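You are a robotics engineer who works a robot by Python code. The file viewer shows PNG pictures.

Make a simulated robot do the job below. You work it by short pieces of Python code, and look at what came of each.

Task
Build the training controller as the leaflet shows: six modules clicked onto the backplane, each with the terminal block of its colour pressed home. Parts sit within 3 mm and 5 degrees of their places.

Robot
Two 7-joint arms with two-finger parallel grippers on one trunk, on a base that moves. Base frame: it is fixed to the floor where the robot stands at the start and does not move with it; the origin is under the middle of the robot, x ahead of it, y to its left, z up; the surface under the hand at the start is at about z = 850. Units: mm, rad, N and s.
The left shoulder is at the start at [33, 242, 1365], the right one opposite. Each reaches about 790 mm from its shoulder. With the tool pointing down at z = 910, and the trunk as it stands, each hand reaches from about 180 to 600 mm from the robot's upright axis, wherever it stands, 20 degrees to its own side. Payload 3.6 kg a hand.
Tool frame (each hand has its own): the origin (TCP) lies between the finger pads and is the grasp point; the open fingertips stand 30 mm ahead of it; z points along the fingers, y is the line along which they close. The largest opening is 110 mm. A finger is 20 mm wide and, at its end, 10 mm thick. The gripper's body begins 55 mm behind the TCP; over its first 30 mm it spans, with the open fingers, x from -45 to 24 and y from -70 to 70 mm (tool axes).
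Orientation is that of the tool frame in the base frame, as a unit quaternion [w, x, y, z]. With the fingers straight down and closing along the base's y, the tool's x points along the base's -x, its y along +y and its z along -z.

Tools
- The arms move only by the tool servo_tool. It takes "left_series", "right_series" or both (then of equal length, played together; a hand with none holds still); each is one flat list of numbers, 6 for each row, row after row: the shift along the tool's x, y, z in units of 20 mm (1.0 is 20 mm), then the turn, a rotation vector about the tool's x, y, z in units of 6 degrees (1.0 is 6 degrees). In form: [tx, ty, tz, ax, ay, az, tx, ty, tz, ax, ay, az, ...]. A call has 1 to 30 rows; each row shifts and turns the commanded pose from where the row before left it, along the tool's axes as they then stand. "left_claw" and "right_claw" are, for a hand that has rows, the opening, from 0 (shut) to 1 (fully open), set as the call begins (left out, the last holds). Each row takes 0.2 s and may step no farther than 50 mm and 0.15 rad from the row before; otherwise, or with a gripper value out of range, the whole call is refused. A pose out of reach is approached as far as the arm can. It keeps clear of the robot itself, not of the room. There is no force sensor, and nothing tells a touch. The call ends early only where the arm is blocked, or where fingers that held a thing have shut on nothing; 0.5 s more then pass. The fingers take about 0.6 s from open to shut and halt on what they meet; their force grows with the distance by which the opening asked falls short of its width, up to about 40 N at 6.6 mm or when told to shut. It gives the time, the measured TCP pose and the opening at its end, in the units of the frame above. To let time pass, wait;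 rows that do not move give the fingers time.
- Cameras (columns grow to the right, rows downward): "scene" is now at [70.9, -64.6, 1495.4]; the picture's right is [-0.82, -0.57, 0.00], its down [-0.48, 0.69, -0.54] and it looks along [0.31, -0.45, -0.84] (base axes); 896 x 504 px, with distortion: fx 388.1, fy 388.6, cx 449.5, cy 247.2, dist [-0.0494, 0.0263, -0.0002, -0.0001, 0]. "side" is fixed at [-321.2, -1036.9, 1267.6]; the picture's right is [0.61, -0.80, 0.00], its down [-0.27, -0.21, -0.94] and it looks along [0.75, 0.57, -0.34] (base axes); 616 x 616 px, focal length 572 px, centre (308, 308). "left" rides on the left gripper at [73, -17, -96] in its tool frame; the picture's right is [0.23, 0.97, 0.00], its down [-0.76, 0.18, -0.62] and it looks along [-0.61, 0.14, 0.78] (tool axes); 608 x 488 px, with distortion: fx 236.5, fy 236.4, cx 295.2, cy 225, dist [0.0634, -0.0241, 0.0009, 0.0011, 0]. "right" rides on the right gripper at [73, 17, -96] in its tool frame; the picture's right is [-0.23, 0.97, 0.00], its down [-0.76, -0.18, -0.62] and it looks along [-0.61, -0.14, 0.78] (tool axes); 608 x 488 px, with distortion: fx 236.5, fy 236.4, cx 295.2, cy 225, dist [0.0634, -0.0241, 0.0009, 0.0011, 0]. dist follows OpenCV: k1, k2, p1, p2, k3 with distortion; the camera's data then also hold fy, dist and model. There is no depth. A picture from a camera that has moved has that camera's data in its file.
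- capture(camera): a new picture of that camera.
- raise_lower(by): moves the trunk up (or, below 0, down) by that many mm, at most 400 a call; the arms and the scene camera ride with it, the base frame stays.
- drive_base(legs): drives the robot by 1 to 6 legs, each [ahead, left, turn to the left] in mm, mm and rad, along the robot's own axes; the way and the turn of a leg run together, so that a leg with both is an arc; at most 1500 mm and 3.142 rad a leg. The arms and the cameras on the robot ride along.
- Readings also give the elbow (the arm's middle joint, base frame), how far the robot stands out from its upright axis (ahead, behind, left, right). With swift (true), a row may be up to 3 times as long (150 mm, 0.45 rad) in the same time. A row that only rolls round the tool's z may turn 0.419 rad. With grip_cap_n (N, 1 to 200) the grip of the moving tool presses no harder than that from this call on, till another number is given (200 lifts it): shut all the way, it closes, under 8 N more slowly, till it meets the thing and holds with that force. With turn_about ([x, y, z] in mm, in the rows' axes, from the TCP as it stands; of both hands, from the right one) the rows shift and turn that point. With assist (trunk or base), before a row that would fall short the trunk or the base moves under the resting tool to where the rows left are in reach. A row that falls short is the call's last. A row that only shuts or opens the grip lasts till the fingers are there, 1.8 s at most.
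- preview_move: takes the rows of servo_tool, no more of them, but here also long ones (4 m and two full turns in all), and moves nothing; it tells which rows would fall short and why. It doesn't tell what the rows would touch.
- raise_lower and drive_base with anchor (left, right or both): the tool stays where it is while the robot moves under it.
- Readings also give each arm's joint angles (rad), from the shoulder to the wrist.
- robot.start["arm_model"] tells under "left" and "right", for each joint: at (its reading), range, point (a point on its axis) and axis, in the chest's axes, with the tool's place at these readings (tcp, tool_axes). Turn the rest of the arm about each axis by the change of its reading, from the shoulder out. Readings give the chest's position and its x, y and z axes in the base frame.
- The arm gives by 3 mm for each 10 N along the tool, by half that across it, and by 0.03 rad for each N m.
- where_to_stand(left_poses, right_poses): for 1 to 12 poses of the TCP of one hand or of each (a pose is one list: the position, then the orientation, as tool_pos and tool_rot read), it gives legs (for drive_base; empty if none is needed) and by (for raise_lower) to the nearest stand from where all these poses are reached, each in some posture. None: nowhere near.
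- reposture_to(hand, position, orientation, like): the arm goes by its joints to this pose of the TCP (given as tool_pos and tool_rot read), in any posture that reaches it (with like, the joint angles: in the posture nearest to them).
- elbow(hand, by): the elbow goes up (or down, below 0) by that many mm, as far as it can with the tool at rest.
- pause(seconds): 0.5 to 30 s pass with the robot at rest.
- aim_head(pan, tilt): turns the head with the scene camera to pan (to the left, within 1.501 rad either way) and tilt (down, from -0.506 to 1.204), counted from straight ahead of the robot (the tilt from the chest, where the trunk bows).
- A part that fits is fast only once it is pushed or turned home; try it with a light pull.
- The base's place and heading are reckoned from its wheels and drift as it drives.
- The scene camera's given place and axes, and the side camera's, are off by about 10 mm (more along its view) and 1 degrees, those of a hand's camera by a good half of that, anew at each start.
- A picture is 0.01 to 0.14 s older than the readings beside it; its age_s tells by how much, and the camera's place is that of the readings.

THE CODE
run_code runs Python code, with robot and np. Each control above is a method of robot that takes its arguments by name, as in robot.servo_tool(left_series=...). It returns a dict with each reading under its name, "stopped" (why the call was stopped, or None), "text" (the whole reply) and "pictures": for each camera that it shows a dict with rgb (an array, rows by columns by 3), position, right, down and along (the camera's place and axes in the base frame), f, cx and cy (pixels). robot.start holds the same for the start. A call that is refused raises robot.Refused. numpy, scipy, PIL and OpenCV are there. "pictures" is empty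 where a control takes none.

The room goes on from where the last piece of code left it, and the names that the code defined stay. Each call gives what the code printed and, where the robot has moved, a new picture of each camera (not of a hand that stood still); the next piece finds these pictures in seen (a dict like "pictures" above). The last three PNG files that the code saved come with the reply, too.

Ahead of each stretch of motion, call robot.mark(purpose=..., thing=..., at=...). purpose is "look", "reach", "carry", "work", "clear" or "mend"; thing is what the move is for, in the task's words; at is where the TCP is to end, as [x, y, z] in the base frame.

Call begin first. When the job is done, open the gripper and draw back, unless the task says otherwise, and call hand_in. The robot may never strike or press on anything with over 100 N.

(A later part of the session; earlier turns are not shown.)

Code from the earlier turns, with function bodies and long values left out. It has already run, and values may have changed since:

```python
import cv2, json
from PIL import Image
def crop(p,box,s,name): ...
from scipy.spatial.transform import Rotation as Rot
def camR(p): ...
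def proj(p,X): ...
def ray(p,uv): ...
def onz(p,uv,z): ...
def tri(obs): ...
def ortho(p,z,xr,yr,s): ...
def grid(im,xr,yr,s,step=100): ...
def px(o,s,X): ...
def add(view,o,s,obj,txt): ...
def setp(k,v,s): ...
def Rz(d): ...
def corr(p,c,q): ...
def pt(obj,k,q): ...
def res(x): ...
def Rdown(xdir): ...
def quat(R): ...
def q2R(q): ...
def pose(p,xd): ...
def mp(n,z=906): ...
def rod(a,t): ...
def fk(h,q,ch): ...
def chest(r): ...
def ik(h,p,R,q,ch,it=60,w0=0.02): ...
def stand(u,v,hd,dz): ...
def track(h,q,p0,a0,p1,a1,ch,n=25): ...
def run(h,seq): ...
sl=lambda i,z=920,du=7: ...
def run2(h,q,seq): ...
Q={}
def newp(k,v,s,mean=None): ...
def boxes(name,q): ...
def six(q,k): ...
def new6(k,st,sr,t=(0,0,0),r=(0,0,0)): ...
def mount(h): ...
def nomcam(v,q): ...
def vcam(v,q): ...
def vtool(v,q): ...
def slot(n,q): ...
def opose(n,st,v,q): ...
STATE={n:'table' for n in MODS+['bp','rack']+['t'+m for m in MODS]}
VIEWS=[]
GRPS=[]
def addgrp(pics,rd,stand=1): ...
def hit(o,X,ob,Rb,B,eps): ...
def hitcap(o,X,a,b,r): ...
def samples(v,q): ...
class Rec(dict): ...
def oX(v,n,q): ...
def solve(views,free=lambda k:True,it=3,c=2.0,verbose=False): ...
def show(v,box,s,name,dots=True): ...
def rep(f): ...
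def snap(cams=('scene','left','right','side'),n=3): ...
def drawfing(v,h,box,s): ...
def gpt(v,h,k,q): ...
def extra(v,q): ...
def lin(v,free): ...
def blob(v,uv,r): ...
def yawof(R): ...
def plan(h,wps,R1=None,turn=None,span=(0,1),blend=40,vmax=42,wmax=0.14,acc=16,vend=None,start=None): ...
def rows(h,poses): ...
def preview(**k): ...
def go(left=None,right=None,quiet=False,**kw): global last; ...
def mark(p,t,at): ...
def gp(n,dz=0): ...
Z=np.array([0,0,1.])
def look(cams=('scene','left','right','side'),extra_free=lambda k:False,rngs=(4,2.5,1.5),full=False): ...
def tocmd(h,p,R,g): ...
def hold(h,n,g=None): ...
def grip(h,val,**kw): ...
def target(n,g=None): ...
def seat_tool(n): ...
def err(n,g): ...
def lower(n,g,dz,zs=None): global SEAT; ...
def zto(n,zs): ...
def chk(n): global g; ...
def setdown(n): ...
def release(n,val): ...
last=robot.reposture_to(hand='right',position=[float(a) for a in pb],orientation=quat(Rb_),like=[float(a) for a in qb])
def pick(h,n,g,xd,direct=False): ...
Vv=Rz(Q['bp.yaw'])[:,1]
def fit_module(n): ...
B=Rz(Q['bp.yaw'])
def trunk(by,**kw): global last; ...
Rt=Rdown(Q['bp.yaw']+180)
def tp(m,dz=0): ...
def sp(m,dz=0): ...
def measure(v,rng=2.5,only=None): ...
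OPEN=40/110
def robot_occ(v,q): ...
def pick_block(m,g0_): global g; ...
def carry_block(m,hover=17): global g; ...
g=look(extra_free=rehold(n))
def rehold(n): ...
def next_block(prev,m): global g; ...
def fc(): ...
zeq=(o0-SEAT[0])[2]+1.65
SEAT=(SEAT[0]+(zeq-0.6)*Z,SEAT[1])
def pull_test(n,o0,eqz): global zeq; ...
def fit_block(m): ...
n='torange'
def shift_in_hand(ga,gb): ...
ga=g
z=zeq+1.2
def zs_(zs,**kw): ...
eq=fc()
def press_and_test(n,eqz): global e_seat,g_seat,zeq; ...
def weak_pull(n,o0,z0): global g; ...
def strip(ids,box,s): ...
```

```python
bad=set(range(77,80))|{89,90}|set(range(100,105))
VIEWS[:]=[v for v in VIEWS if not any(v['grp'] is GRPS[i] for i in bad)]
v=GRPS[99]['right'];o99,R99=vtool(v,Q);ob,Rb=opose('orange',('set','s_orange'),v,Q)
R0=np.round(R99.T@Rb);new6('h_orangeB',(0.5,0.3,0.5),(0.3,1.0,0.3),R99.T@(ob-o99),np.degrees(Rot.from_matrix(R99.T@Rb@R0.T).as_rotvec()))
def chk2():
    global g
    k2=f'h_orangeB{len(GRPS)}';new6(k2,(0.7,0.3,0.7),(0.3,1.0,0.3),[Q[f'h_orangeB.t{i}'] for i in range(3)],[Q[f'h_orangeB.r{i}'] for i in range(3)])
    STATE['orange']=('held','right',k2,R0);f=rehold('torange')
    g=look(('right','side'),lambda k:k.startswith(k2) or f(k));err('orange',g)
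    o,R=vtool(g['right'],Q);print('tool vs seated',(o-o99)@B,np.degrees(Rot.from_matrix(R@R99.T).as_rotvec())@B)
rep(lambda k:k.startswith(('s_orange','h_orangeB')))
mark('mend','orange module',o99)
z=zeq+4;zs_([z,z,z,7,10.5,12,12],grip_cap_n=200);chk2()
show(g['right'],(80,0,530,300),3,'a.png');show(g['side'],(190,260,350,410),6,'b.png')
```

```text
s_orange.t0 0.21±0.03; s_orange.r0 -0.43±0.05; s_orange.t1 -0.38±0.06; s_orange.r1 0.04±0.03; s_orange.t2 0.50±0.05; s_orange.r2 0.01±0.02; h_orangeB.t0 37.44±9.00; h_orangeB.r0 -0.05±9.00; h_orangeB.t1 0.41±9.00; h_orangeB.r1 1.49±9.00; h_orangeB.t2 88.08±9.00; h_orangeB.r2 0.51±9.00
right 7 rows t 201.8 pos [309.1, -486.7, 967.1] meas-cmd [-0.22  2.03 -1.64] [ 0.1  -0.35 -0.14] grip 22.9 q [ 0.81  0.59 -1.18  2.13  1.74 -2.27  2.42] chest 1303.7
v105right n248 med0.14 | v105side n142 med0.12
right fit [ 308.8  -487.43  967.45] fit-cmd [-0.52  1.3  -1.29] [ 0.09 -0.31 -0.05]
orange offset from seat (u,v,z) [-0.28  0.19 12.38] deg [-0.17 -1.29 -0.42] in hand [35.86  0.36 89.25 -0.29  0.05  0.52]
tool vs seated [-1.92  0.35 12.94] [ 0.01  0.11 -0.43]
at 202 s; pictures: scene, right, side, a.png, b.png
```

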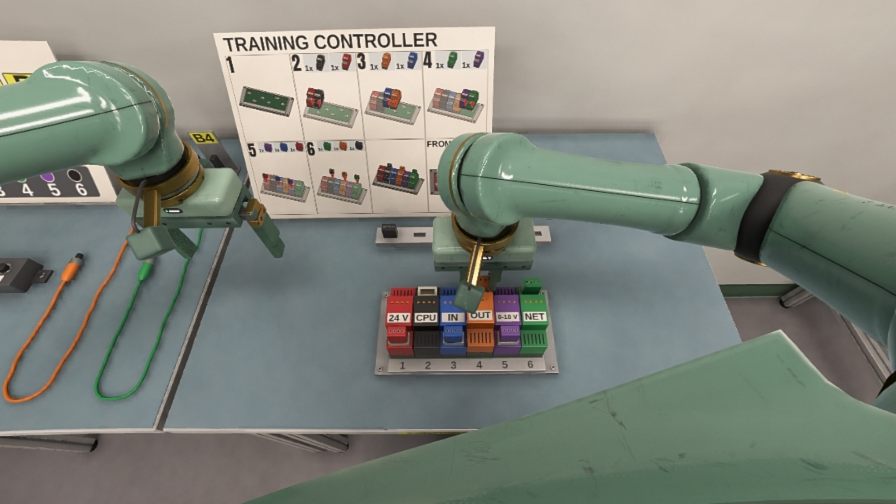

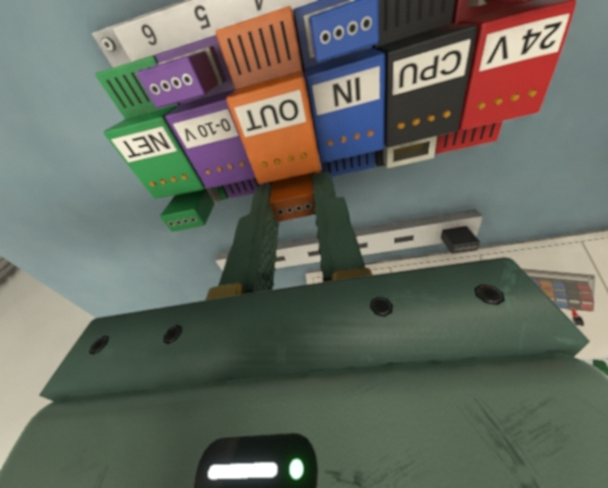

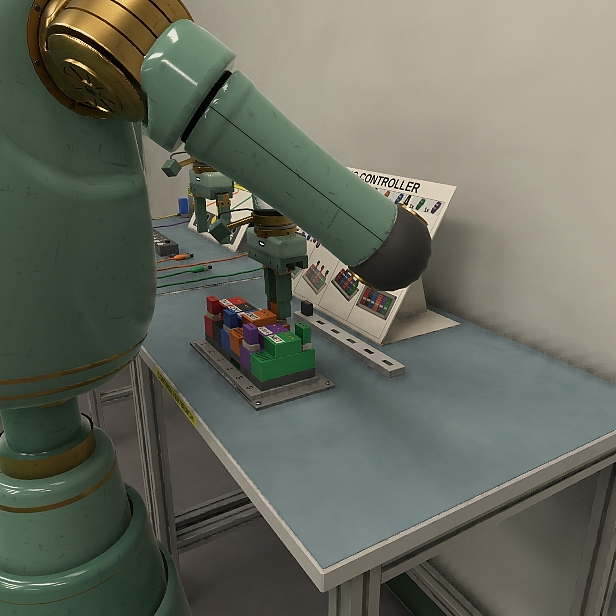

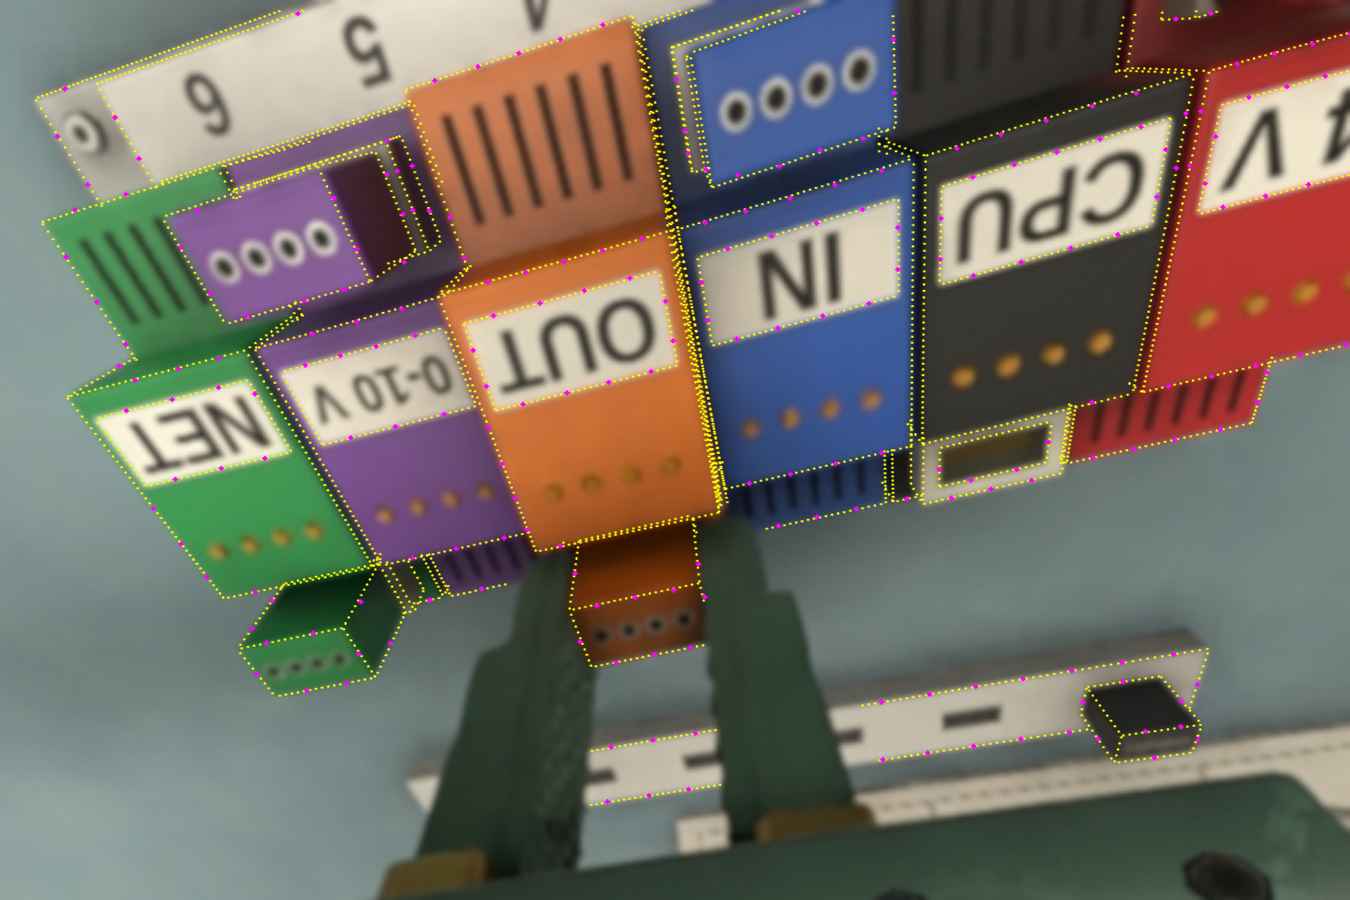

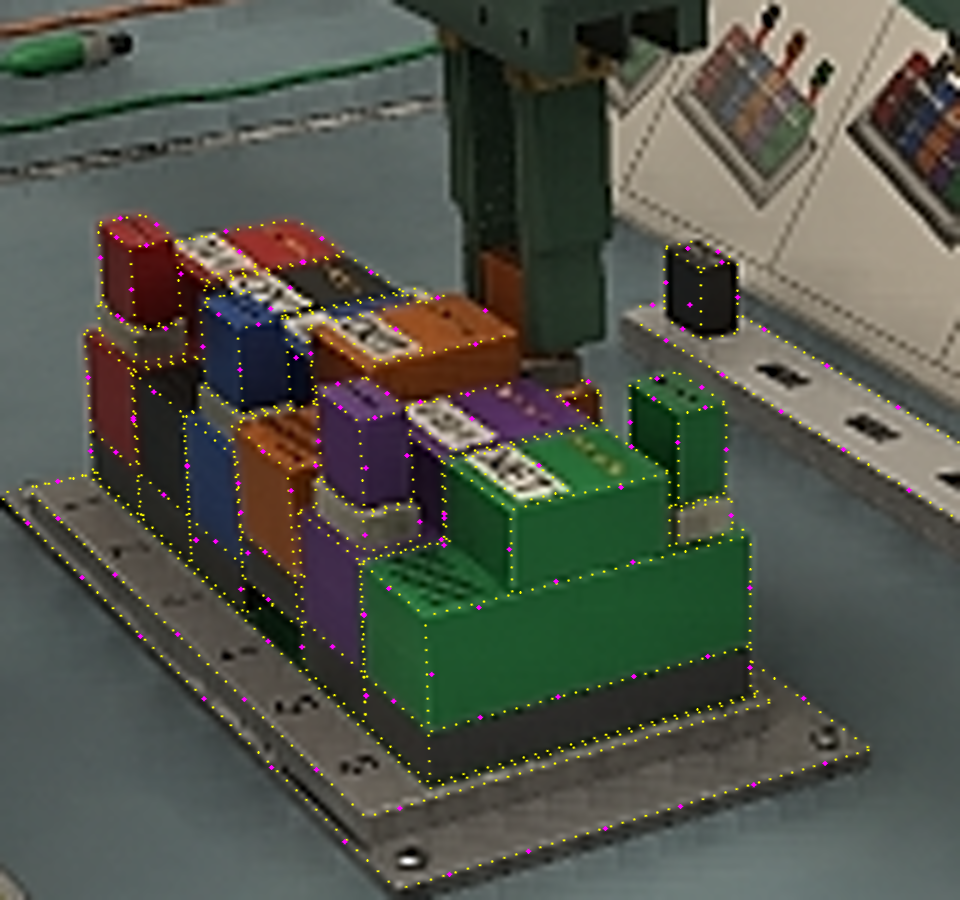

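```python
def seat_o():
    _,h,key,R0_=STATE['orange'];t,dR=six(Q,key);ob,Rb=slot('orange',Q);ob=ob+B@[0.15,-0.25,0.55];Rb=B@Rot.from_rotvec(np.radians([-0.25,0,0])).as_matrix()@B.T@Rb
    R=Rb@(dR@R0_).T;return tocmd('right',ob-R@t,R,g)
SEAT=seat_o();zs_([12,11,11]);chk2();eq=fc()
SEAT=seat_o();zs_([9.5,7.5,5,2,-1,-4,-6.5,-8,-8,-5.5,-3,-3]);chk2();o0=vtool(g['right'],Q)[0];print('eq',eq,'deflection',(fc()-eq)@B)
```

```text
right 3 rows t 202.5 pos [311.5, -489.6, 966.7] meas-cmd [-0.06  0.08 -0.43] [ 0.32 -0.17 -0.1 ] grip 22.9 q [ 0.81  0.6  -1.16  2.11  1.75 -2.26  2.38] chest 1303.7
v106right n245 med0.14 | v106side n141 med0.11
right fit [ 311.78 -489.15  966.61] fit-cmd [ 0.22  0.53 -0.52] [ 0.3  -0.19 -0.03]
orange offset from seat (u,v,z) [ 0.81 -0.48 12.58] deg [-0.13  0.19  0.09] in hand [35.88  0.35 89.11 -0.26  0.06  0.45]
tool vs seated [ 1.49 -0.15 12.1 ] [0.08 1.58 0.02]
right 12 rows t 205.0 pos [311.1, -488.7, 953.3] meas-cmd [0.3  0.29 1.08] [ 0.46 -0.26 -0.  ] grip 22.9 q [ 0.77  0.58 -1.14  2.09  1.71 -2.25  2.35] chest 1303.2
v107right n275 med0.14 | v107side n133 med0.11
right fit [ 311.03 -488.67  954.47] fit-cmd [0.22 0.32 2.25] [ 0.48 -0.14  0.17]
orange offset from seat (u,v,z) [-0.52 -0.33  0.29] deg [-0.27  0.74  0.04] in hand [36.45  0.38 89.21 -0.1   0.68  0.61]
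tool vs seated [ 0.61  0.02 -0.04] [0.09 1.51 0.12]
eq [ 0.22  0.53 -0.52] deflection [ 0.08 -0.19  2.77]
at 205 s; pictures: scene, right, side
```

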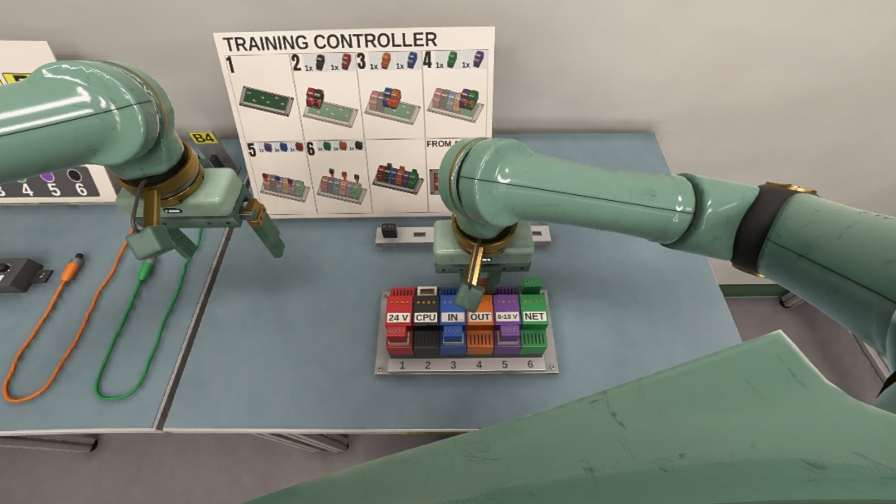

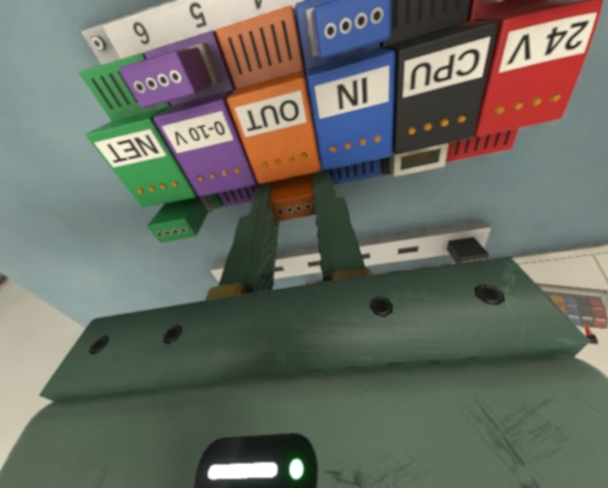

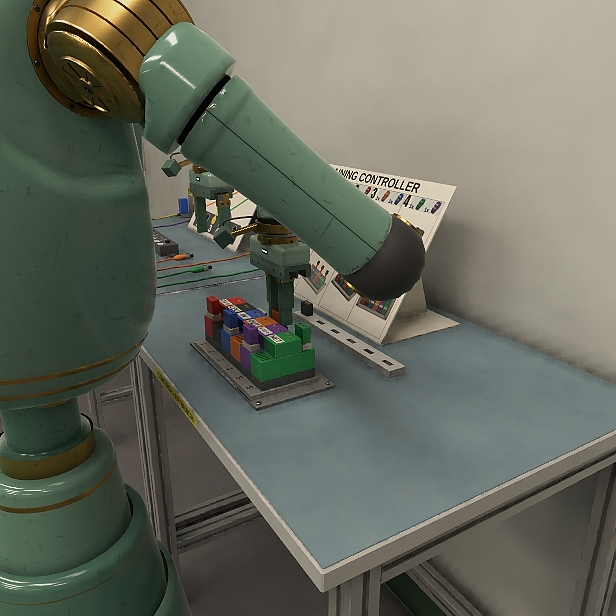

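```python
g_seat=g
STATE['orange']=('set','s_orange');new6('s_torange',1.0,0.7);STATE['torange']=('set','s_torange')
def look_set(m):
    # fit this module and block afresh, to tell whether they have moved
    global g
    keep={k:STATE[k] for k in(m,'t'+m)};ks=[]
    for k in keep:
        k2=f'x_{k}{len(GRPS)}';ks.append(k2);k0=keep[k][1]
        new6(k2,(0.5,0.5,2.5),0.4,[Q[f'{k0}.t{i}'] for i in range(3)],[Q[f'{k0}.r{i}'] for i in range(3)]);STATE[k]=('set',k2)
    g=look(('right','side'),lambda k:k.startswith(tuple(ks)));STATE.update(keep)
    for k2 in ks: print('  ',k2,six(Q,k2)[0])
    return vtool(g['right'],Q)[0]
zs_([-3]*6,grip_cap_n=1);o=look_set('orange');print('hand moved',(o-o0)@B,'deflection',(fc()-eq)@B)
```

```text
right 6 rows t 206.3 pos [311.3, -489.0, 952.9] meas-cmd [ 0.5  -0.01  0.68] [ 0.22 -0.34 -0.22] grip 23.6 q [ 0.76  0.58 -1.15  2.09  1.7  -2.25  2.36] chest 1303.4
v108right n272 med0.15 | v108side n130 med0.11
right fit [ 310.7  -488.48  952.65] fit-cmd [-0.1   0.51  0.44] [ 0.17 -0.25 -0.14]
   x_orange108 [ 0.18 -0.51  0.13]
   x_torange108 [0.25 0.01 0.36]
hand moved [-0.37  0.05 -1.82] deflection [-0.29 -0.14  0.95]
at 206 s; pictures: scene, side
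```

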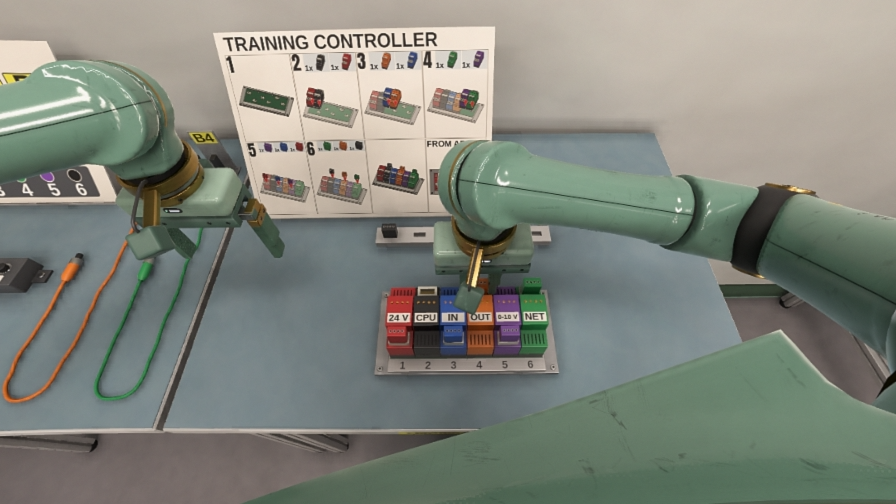

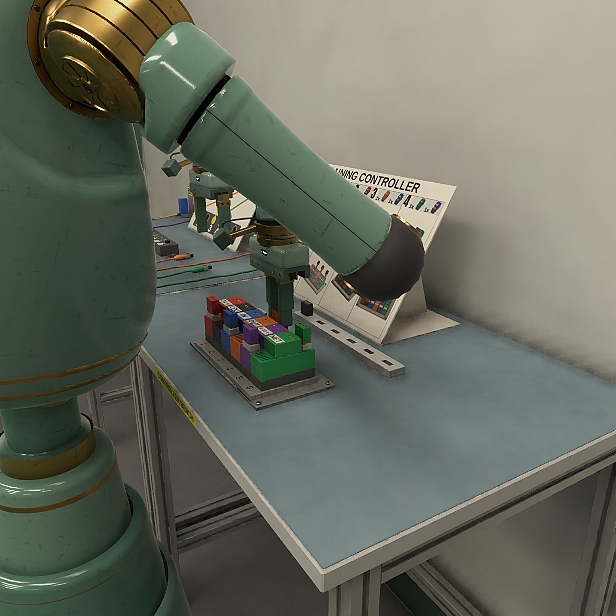

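```python
o1=o
zs_([-2,-1,0,1,2,3,3,3]);o=look_set('orange');print('hand moved',(o-o1)@B,'deflection',(fc()-eq)@B)
Image.fromarray(strip([107,108,len(GRPS)-1],(240,295,310,365),7)).save('a.png')
```

```text
right 8 rows t 208.0 pos [311.2, -487.8, 956.4] meas-cmd [ 0.4   1.19 -1.82] [ 0.28  0.   -0.23] grip 23.6 q [ 0.78  0.59 -1.15  2.09  1.72 -2.25  2.37] chest 1303.4
v109right n267 med0.15 | v109side n132 med0.11
right fit [ 310.85 -488.55  956.37] fit-cmd [ 0.04  0.44 -1.84] [ 0.33 -0.04 -0.08]
   x_orange109 [-0.38 -0.37  0.39]
   x_torange109 [-0.23  0.34  1.14]
hand moved [ 0.16 -0.01  3.72] deflection [-0.13 -0.15 -1.32]
at 208 s; pictures: scene, right, side, a.png
```

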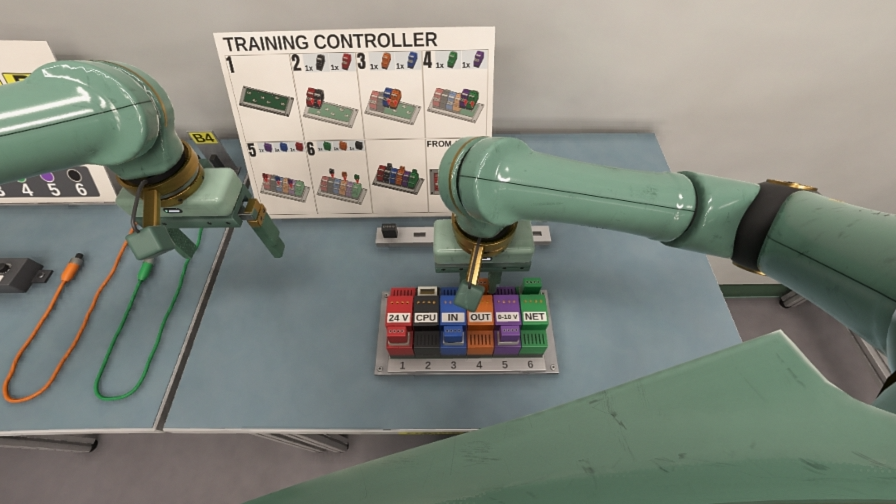

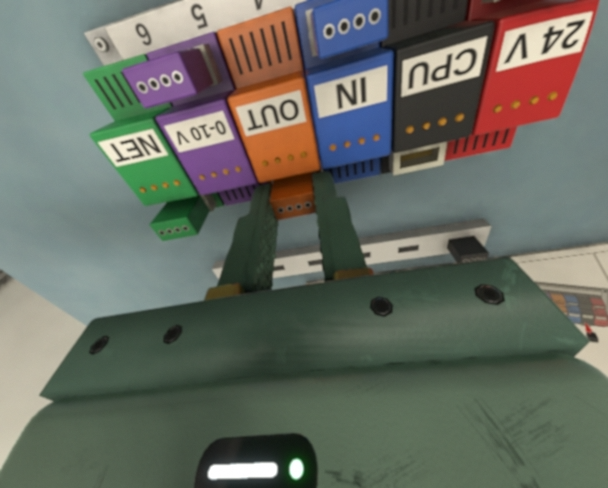

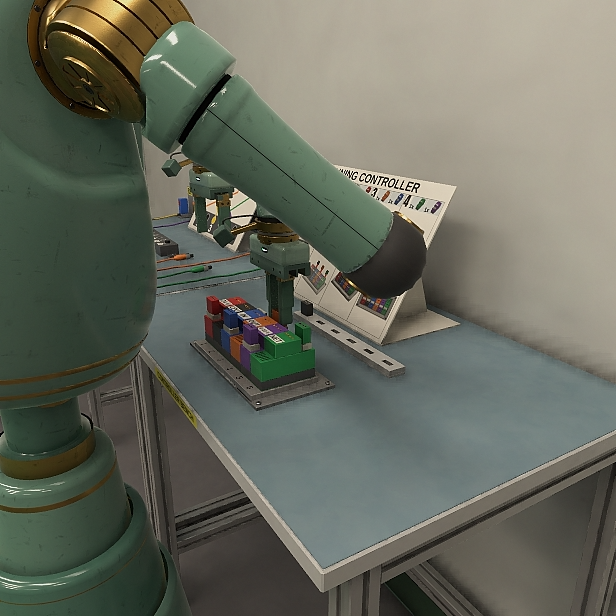

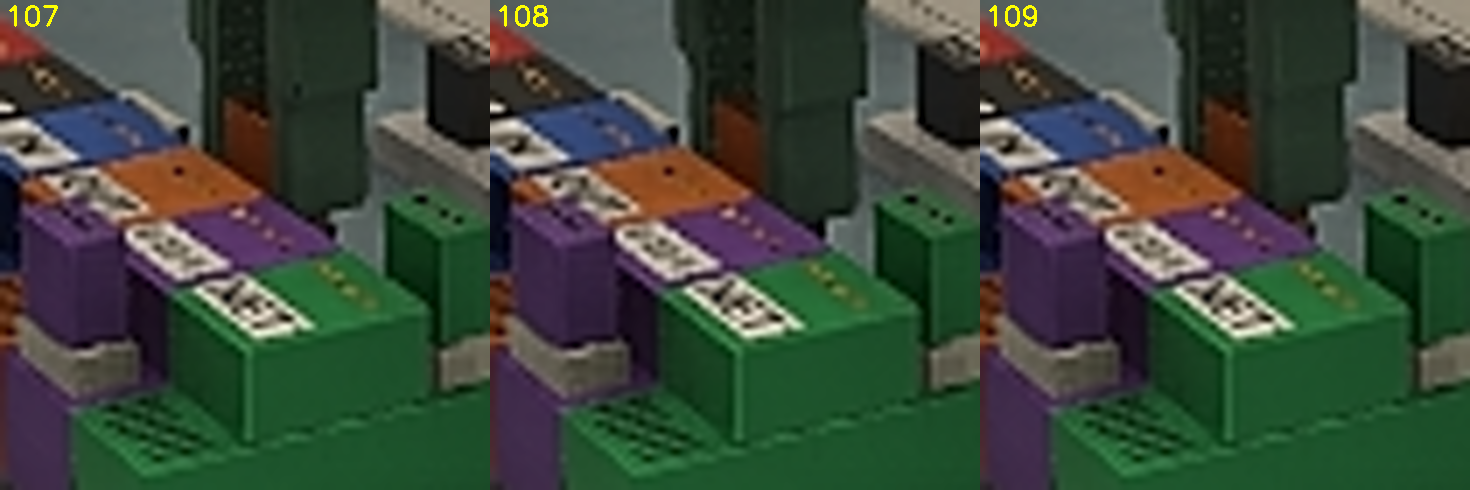

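```python
VIEWS[:]=[v for v in VIEWS if not any(v['grp'] is GRPS[i] for i in range(105,110))]
mark('clear','orange terminal block',SEAT[0]+45*Z)
zs_([2.2,2.2],right_claw=OPEN,grip_cap_n=1)
if last['right_grip_width']<30: grip('right',OPEN)
assert last['right_grip_width']>30
m='black';OFF=np.array([0.9,1.6,-1.3])
pl=plan('right',[SEAT[0]+52*Z,tp(m,85)-OFF,tp(m,27)-OFF],Rt,span=(0.2,0.8),blend=22,vmax=38,acc=14)
t=robot.preview_move(right_series=rows('right',pl))['text'];print(len(pl),t);assert 'every row' in t
mark('reach',m+' terminal block',tp(m));go(right=pl,grip_cap_n=200)
g=look(extra_free=lambda k:k.startswith('s_t'),full=True);rep(lambda k:k.startswith('s_torange'))
o,R=vtool(g['right'],Q);d=(tp(m)-o)@R;print(d);assert np.hypot(*d[:2])<4
pick_block(m,g)
e=carry_block('black')
show(g['right'],(80,0,530,300),3,'a.png');show(g['side'],(190,260,350,410),6,'b.png',False)
```

```text
right 2 rows t 208.8 pos [311.4, -489.6, 957.1] meas-cmd [ 0.6  -0.61 -0.32] [ 0.28  0.   -0.23] grip 39.6 q [ 0.78  0.59 -1.15  2.09  1.72 -2.25  2.37] chest 1303.4
12 every row is in reach
right 12 rows t 211.5 pos [488.2, -406.3, 926.5] meas-cmd [-0.79  0.7  -0.9 ] [-0.09  0.13 -0.11] grip 39.6 q [ 0.97  0.05 -1.04  1.1   1.43 -1.99  1.78] chest 1304.5
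v110scene n115 med0.13 | v110left n54 med0.11 | v110right n65 med0.10 | v110side n138 med0.13
left fit [ 448.29 -197.53 1022.39] fit-cmd [ 0.39 -0.27 -0.48] [ 0.    0.1  -0.08]
right fit [ 488.93 -407.12  925.69] fit-cmd [-0.06 -0.12 -1.71] [-0.03  0.15 -0.03]
s_torange.t0 0.01±0.27; s_torange.r0 0.10±0.65; s_torange.t1 0.14±0.41; s_torange.r1 -0.05±0.59; s_torange.t2 0.31±0.33; s_torange.r2 0.05±0.64
[-0.3   1.95 26.54]
right 4 rows t 212.6 pos [491.5, -405.4, 900.0] meas-cmd [ 1.58 -0.09 -0.86] [-0.12  0.28 -0.14] grip 39.6 q [ 0.95  0.02 -1.06  1.01  1.36 -1.89  1.7 ] chest 1304.5
right 1 rows t 213.2 pos [491.1, -405.1, 899.6] meas-cmd [ 1.18  0.21 -1.26] [-0.12  0.28 -0.14] grip 22.7 q [ 0.95  0.02 -1.06  1.01  1.36 -1.89  1.7 ] chest 1304.5
v111right n50 med0.05
right fit [ 489.94 -405.16  899.46] fit-cmd [ 0.02  0.16 -1.4 ] [-0.06  0.18 -0.03]
expected in hand [ 1.96 -0.26 36.81]
h_tblack.t0 2.47±0.16; h_tblack.r0 0.07±0.28; h_tblack.t1 -0.09±0.15; h_tblack.r1 -0.34±0.47; h_tblack.t2 36.80±0.23; h_tblack.r2 -0.04±0.28
11 every row is in reach
right 11 rows t 215.7 pos [339.7, -420.3, 974.3] meas-cmd [1.39 1.32 0.45] [ 0.03 -0.13 -0.36] grip 22.7 q [ 0.88  0.37 -1.19  1.94  1.78 -2.33  2.48] chest 1304.0
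v112scene n78 med0.13 | v112left n57 med0.14 | v112right n218 med0.14 | v112side n131 med0.11
left fit [ 448.44 -197.34 1022.74] fit-cmd [ 0.54 -0.08 -0.12] [ 0.02  0.19 -0.09]
right fit [ 338.63 -420.91  974.34] fit-cmd [0.33 0.71 0.49] [ 0.02 -0.2  -0.37]
tblack offset from seat (u,v,z) [-0.02  0.74 19.15] deg [ 0.19  0.1  -0.36] in hand [ 2.76 -0.13 36.58  0.1   0.08 -0.02]
at 216 s; pictures: scene, right, side, a.png, b.png
```

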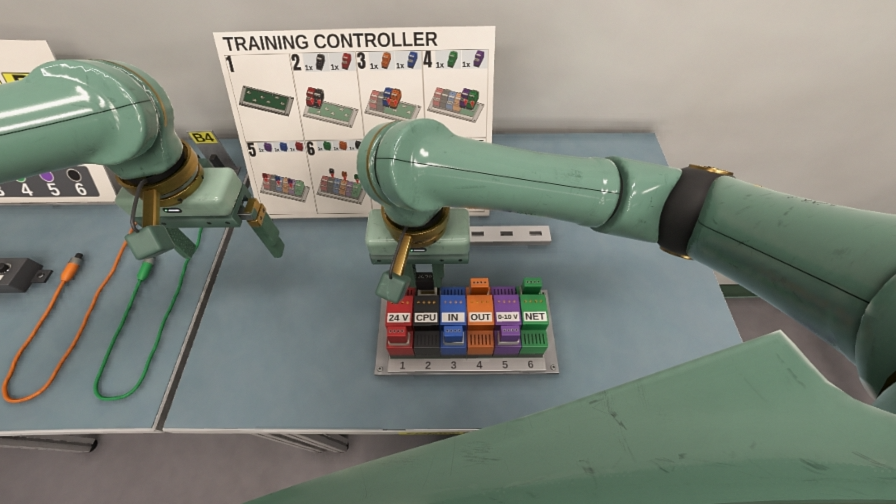

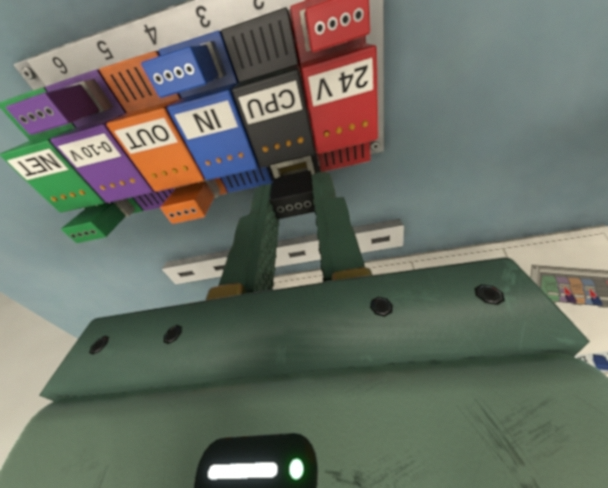

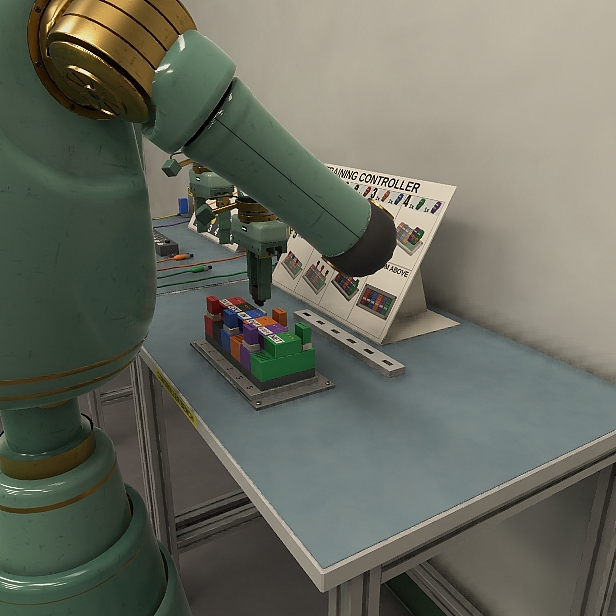

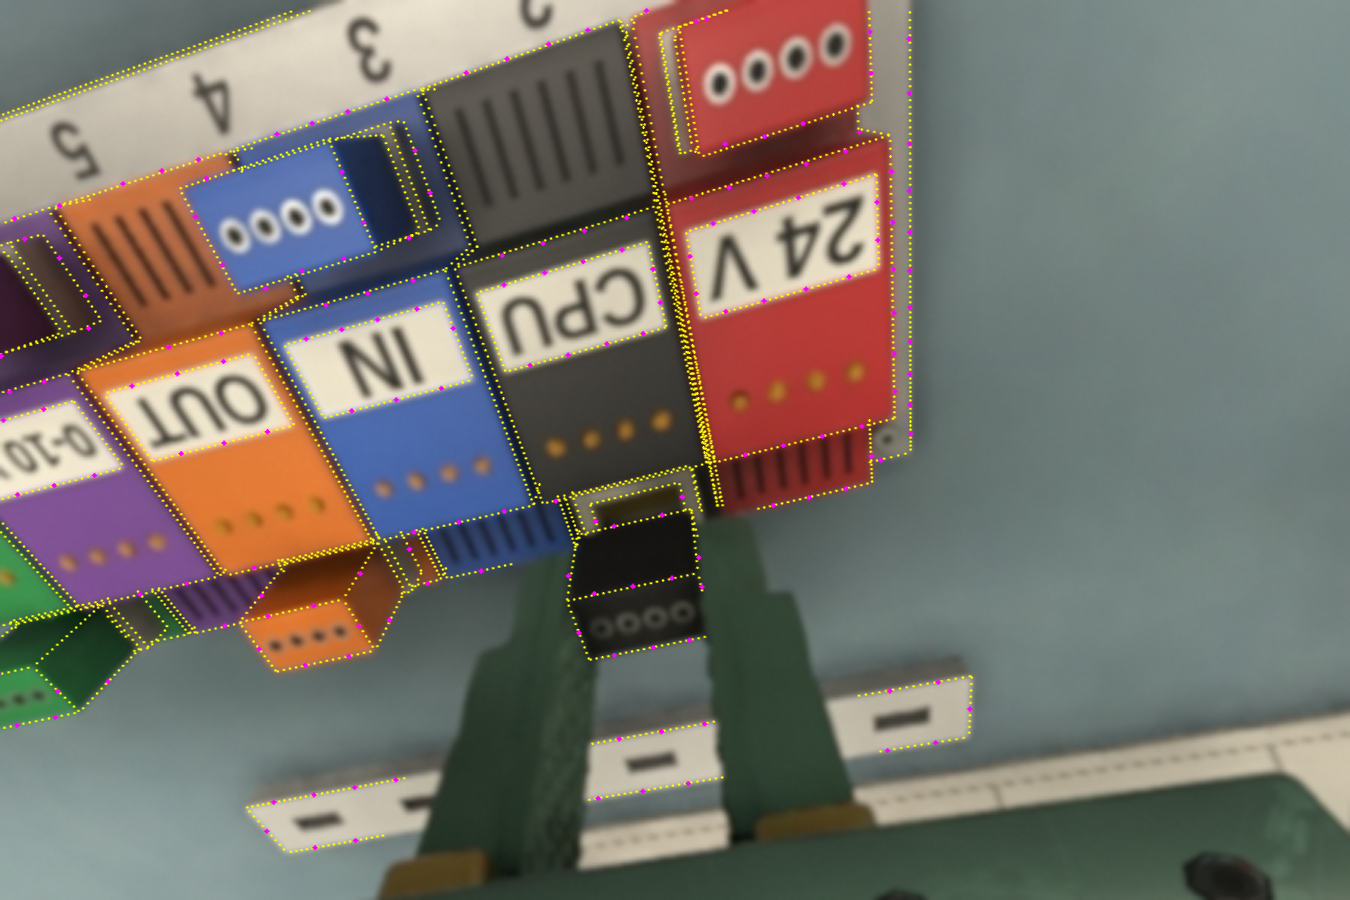

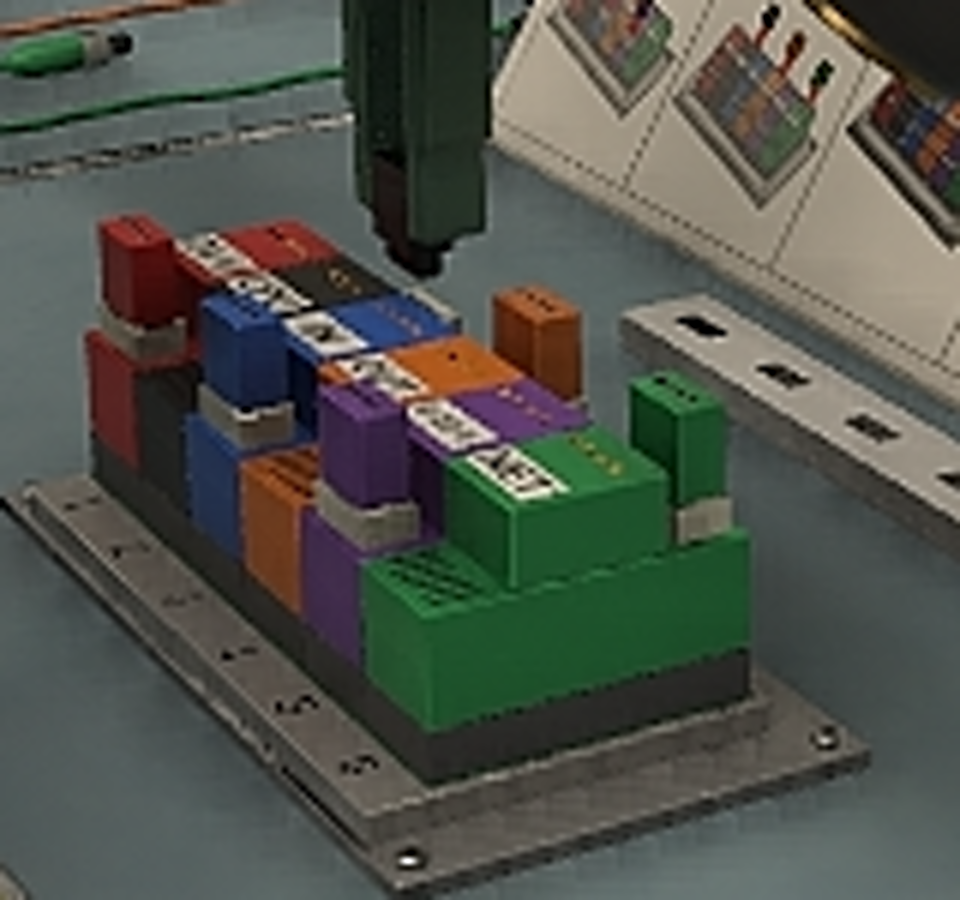

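```python
n='tblack';mark('work','black terminal block',seat_tool(n)[0])
lower(n,g,0,zs=[16,13,12]);e=chk(n);eq=fc();assert np.hypot(*e[:2])<1.4
lower(n,g,0,zs=[10,7.5,5,2,-1,-4,-6.5,-7.5,-7.5,-5,-3,-3]);e=chk(n);o0=vtool(g['right'],Q)[0];print('deflection',(fc()-eq)@B);assert e[2]<0.9
i0=len(GRPS)-1;setdown(n)
zs_([-3]*4+[-2,-1,0,1,2,3,4,4,4],grip_cap_n=1);o=look_set('black');print('hand moved',(o-o0)@B,'deflection',(fc()-eq)@B)
Image.fromarray(strip([i0-1,i0,len(GRPS)-1],(215,280,285,350),7)).save('a.png')
```

```text
right 3 rows t 216.5 pos [339.4, -422.2, 966.4] meas-cmd [ 1.35 -0.03 -0.31] [ 0.27 -0.   -0.15] grip 22.7 q [ 0.86  0.37 -1.18  1.92  1.75 -2.31  2.45] chest 1304.0
v113right n209 med0.13 | v113side n133 med0.11
right fit [ 338.97 -421.86  966.62] fit-cmd [ 0.92  0.31 -0.09] [ 0.27 -0.14 -0.22]
tblack offset from seat (u,v,z) [ 0.76 -0.03 11.38] deg [ 0.24 -0.15  0.16] in hand [ 2.6  -0.13 36.62  0.08 -0.22 -0.02]
right 12 rows t 219.0 pos [338.0, -422.0, 957.0] meas-cmd [ 0.51 -0.23  4.68] [ 0.16 -0.42 -0.11] grip 22.7 q [ 0.82  0.36 -1.17  1.91  1.71 -2.31  2.42] chest 1303.5
v114right n221 med0.14 | v114side n131 med0.11
right fit [ 338.14 -421.44  955.82] fit-cmd [0.65 0.33 3.5 ] [ 0.07 -0.42 -0.07]
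tblack offset from seat (u,v,z) [ 0.08 -0.15  0.56] deg [-0.09 -0.57  0.14] in hand [ 2.47 -0.14 36.63  0.09 -0.46 -0.02]
deflection [-0.26 -0.08  3.59]
tblack offset from seat (u,v,z) [ 0.08 -0.15  0.56] deg [-0.09 -0.57  0.14] in hand [ 2.47 -0.14 36.63  0.09 -0.46 -0.02]
right 13 rows t 221.7 pos [337.0, -421.4, 957.1] meas-cmd [-0.49  0.37 -2.22] [ 0.09 -0.17 -0.22] grip 23.8 q [ 0.83  0.36 -1.18  1.91  1.72 -2.31  2.43] chest 1303.0
v115right n219 med0.13 | v115side n133 med0.11
right fit [ 337.69 -421.15  957.21] fit-cmd [ 0.2   0.61 -2.11] [ 0.08 -0.11 -0.05]
   x_black115 [-0.04 -0.19  0.85]
   x_tblack115 [-0.44 -0.03  0.93]
hand moved [-0.52  0.1   1.39] deflection [-0.78  0.02 -2.02]
at 222 s; pictures: scene, right, side, a.png
```

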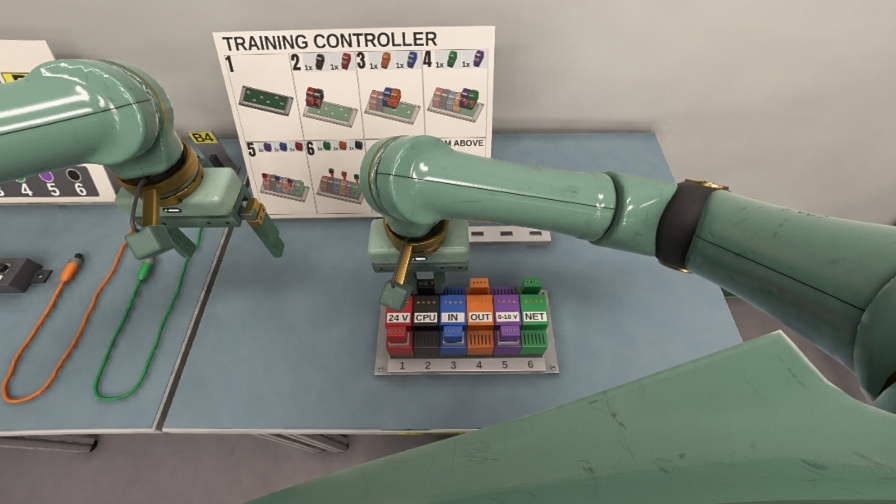

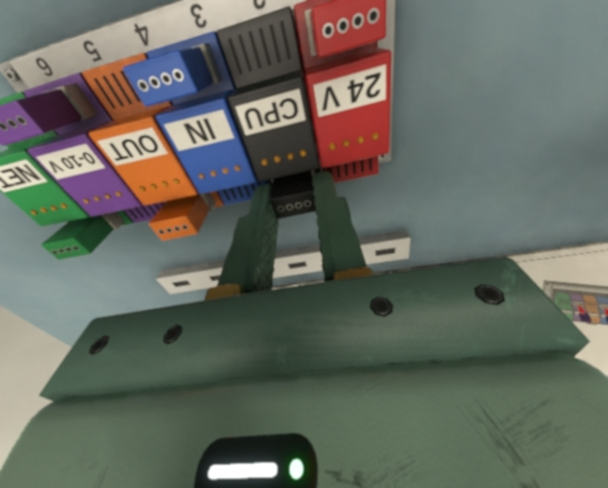

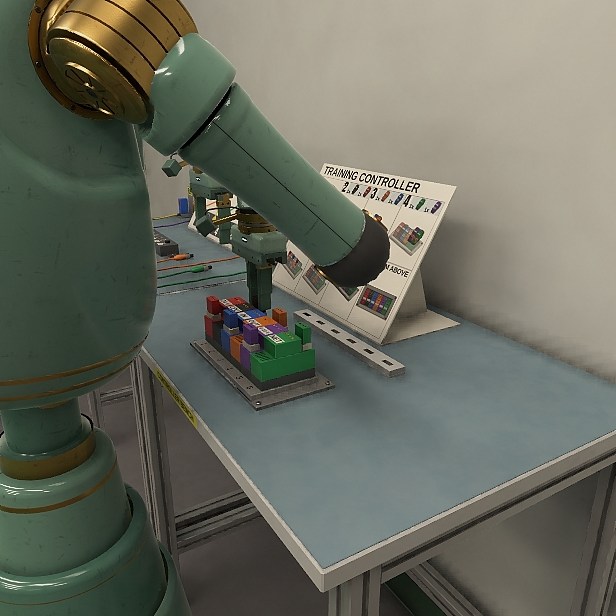

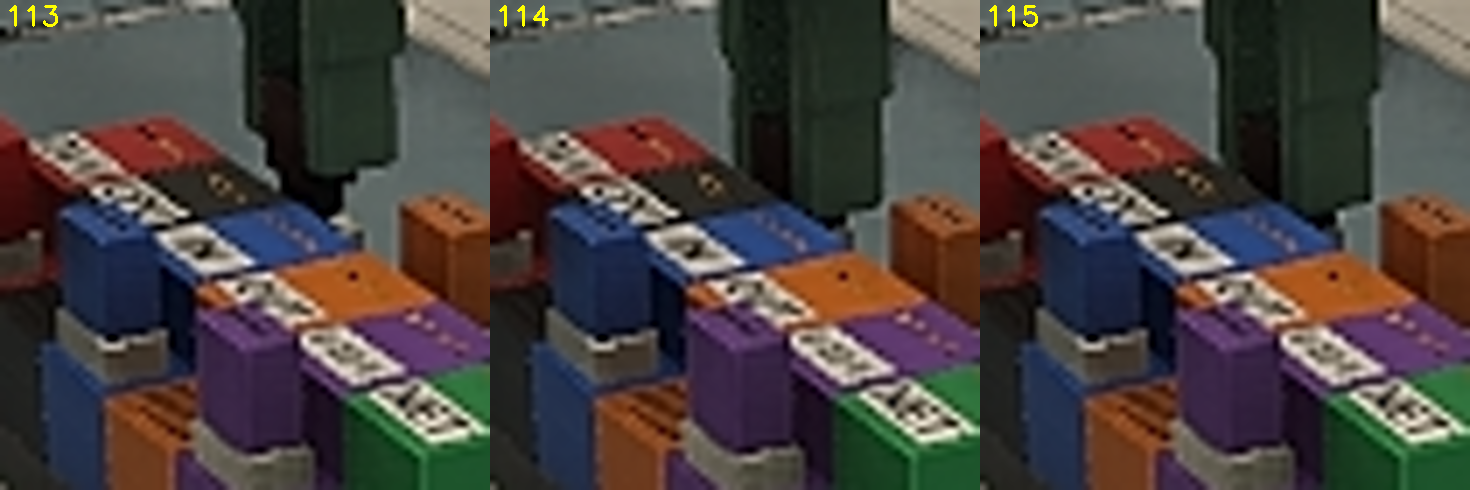

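```python
def open_weak(m,z):
    mark('clear',m+' terminal block',SEAT[0]+40*Z)
    zs_([z,z],right_claw=OPEN,grip_cap_n=1)
    if last['right_grip_width']<30: grip('right',OPEN)
    assert last['right_grip_width']>30
def goto_block(m):
    global g,SEAT,eq
    off=np.array([0.8,0.6,-0.6])
    pl=plan('right',[SEAT[0]+42*Z,sp(m,42)-off,sp(m,21)-off],Rt,span=(0.2,0.8),blend=16,vmax=28,acc=14)
    t=robot.preview_move(right_series=rows('right',pl))['text'];assert 'every row' in t,t
    mark('reach',m+' terminal block',sp(m));go(right=pl+pl[-1:])
    g=look(extra_free=lambda k:k.startswith('s_tblack'));d=(vtool(g['right'],Q)[0]-sp(m))@B;print('over block',d);assert np.hypot(*d[:2])<3
    SEAT=tocmd('right',sp(m),Rt,g);zs_([16,8,2,0,0])
    g=look(('right','side'));d=(vtool(g['right'],Q)[0]-sp(m))@B;print('at block',d);eq=fc()
    if abs(d[1])>0.3: SEAT=(SEAT[0]-d[1]*Vv,SEAT[1]);CMDrow=[SEAT]
    else: CMDrow=[]
    mark('work',m+' terminal block',sp(m,5))
    if CMDrow: go(right=CMDrow,right_claw=0,grip_cap_n=1)
    grip('right',0,grip_cap_n=1)
    o=look_set(m);print('gripped',(o-sp(m))@B,'width',last['right_grip_width']);return o
open_weak('black',3.0)
o0=goto_block('red');i0=len(GRPS)-1
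Image.fromarray(strip([112,i0-2,i0],(196,280,286,350),5.5)).save('a.png')
```

```text
right 2 rows t 222.6 pos [338.4, -420.3, 957.6] meas-cmd [ 0.91  1.47 -0.72] [ 0.09 -0.17 -0.22] grip 39.9 q [ 0.84  0.36 -1.18  1.91  1.73 -2.31  2.43] chest 1303.4
right 9 rows t 224.4 pos [283.2, -359.9, 976.2] meas-cmd [ 0.05  2.26 -0.57] [-0.2   0.16 -0.  ] grip 39.9 q [ 0.97  0.24 -1.4   1.99  1.8  -2.28  2.74] chest 1303.9
v116scene n64 med0.11 | v116left n57 med0.10 | v116right n141 med0.12 | v116side n134 med0.12
left fit [ 448.3  -197.6  1022.66] fit-cmd [ 0.41 -0.33 -0.21] [ 0.04  0.12 -0.11]
right fit [ 283.57 -360.63  975.75] fit-cmd [ 0.42  1.53 -1.02] [-0.1   0.24  0.04]
over block [-0.69  0.72 20.58]
right 5 rows t 225.7 pos [284.1, -363.5, 955.6] meas-cmd [ 0.57 -0.41 -0.6 ] [ 0.08 -0.02  0.04] grip 39.9 q [ 0.89  0.25 -1.38  1.97  1.7  -2.26  2.67] chest 1304.1
v117right n158 med0.14 | v117side n130 med0.12
right fit [ 284.46 -362.04  956.52] fit-cmd [0.93 1.05 0.33] [ 0.05 -0.11  0.06]
at block [ 0.65 -0.26  1.35]
right 1 rows t 227.0 pos [283.9, -363.1, 955.5] meas-cmd [ 0.37 -0.01 -0.7 ] [0.1  0.09 0.04] grip 23.9 q [ 0.89  0.24 -1.39  1.97  1.7  -2.26  2.67] chest 1304.1
v118right n165 med0.15 | v118side n133 med0.12
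right fit [ 284.36 -361.78  956.37] fit-cmd [0.82 1.31 0.18] [0.07 0.05 0.03]
   x_red118 [ 0.12 -0.37  0.49]
   x_tred118 [0.53 0.22 4.49]
gripped [ 0.46 -0.06  1.2 ] width 23.9
at 227 s; pictures: scene, right, side, a.png
```

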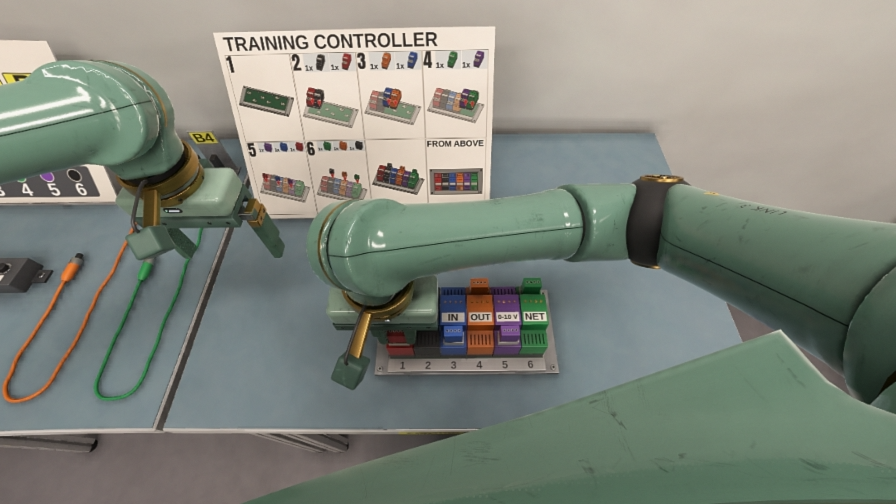

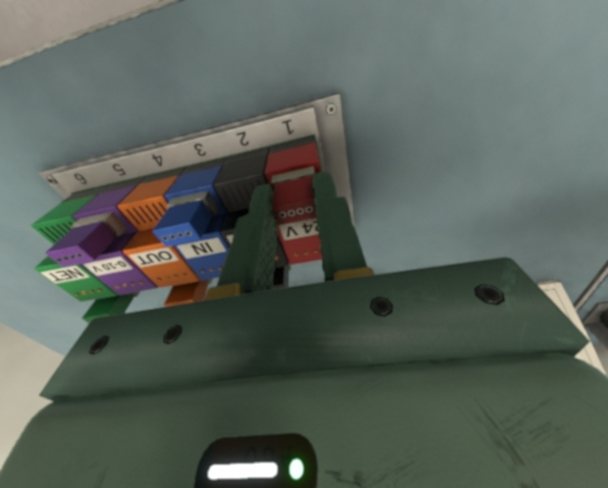

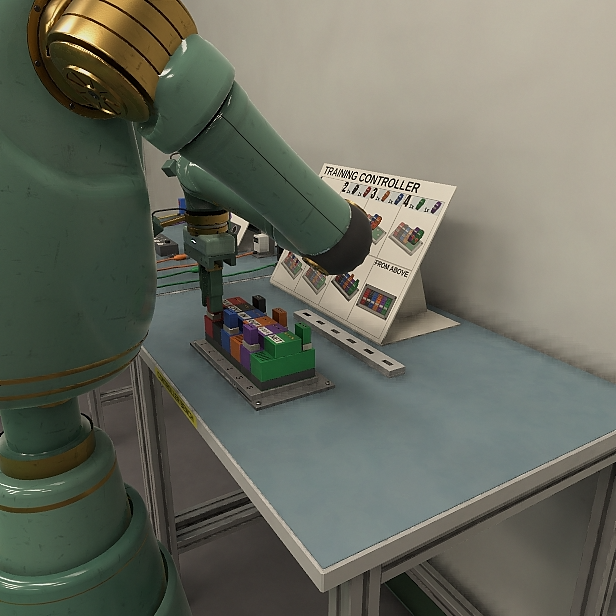

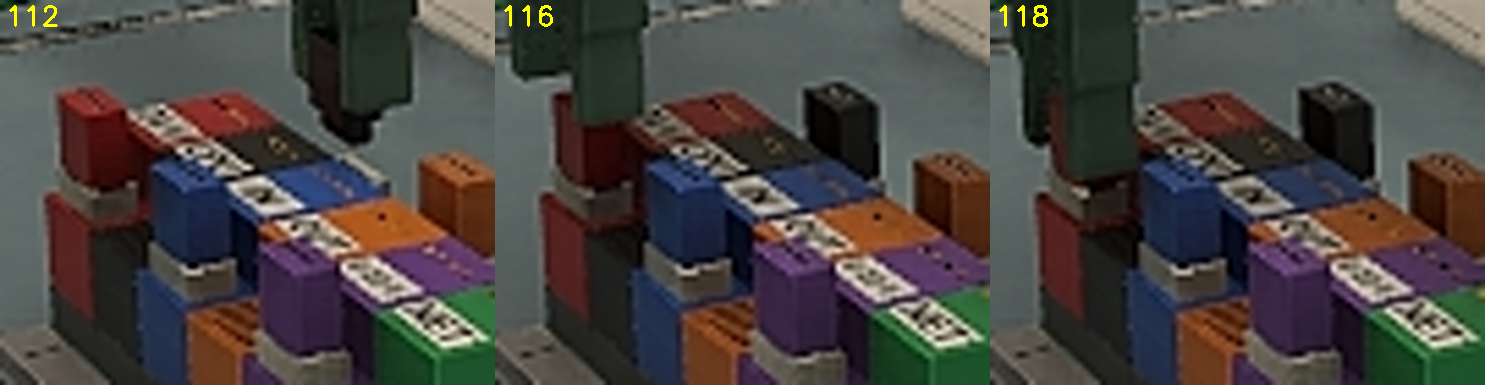

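```python
from PIL import Image
mark('work','red terminal block',sp('red',6))
zs_([1,2,3,4,5,6,6,6])
o=look_set('red');print('tool moved',(o-o0)@B,'width',last['right_grip_width'])
i1=len(GRPS)-1
Image.fromarray(strip([i0,i1],(196,280,286,350),5.5)).save('a.png')
Image.fromarray(np.hstack([show(GRPS[i]['right'],(240,140,350,240),6,None,False) for i in (i0,i1)])).save('b.png')
```

```text
right 8 rows t 228.8 pos [284.5, -362.6, 961.7] meas-cmd [ 0.97  0.49 -0.5 ] [0.1  0.09 0.04] grip 23.8 q [ 0.91  0.24 -1.39  1.98  1.73 -2.27  2.69] chest 1304.1
v119right n164 med0.12 | v119side n132 med0.12
right fit [ 284.19 -361.69  962.07] fit-cmd [ 0.66  1.4  -0.13] [0.11 0.03 0.05]
   x_red119 [ 0.15 -0.2   0.32]
   x_tred119 [ 0.33  0.34 -0.72]
tool moved [-0.19  0.03  5.69] width 23.8
at 229 s; pictures: scene, right, side, a.png, b.png
```

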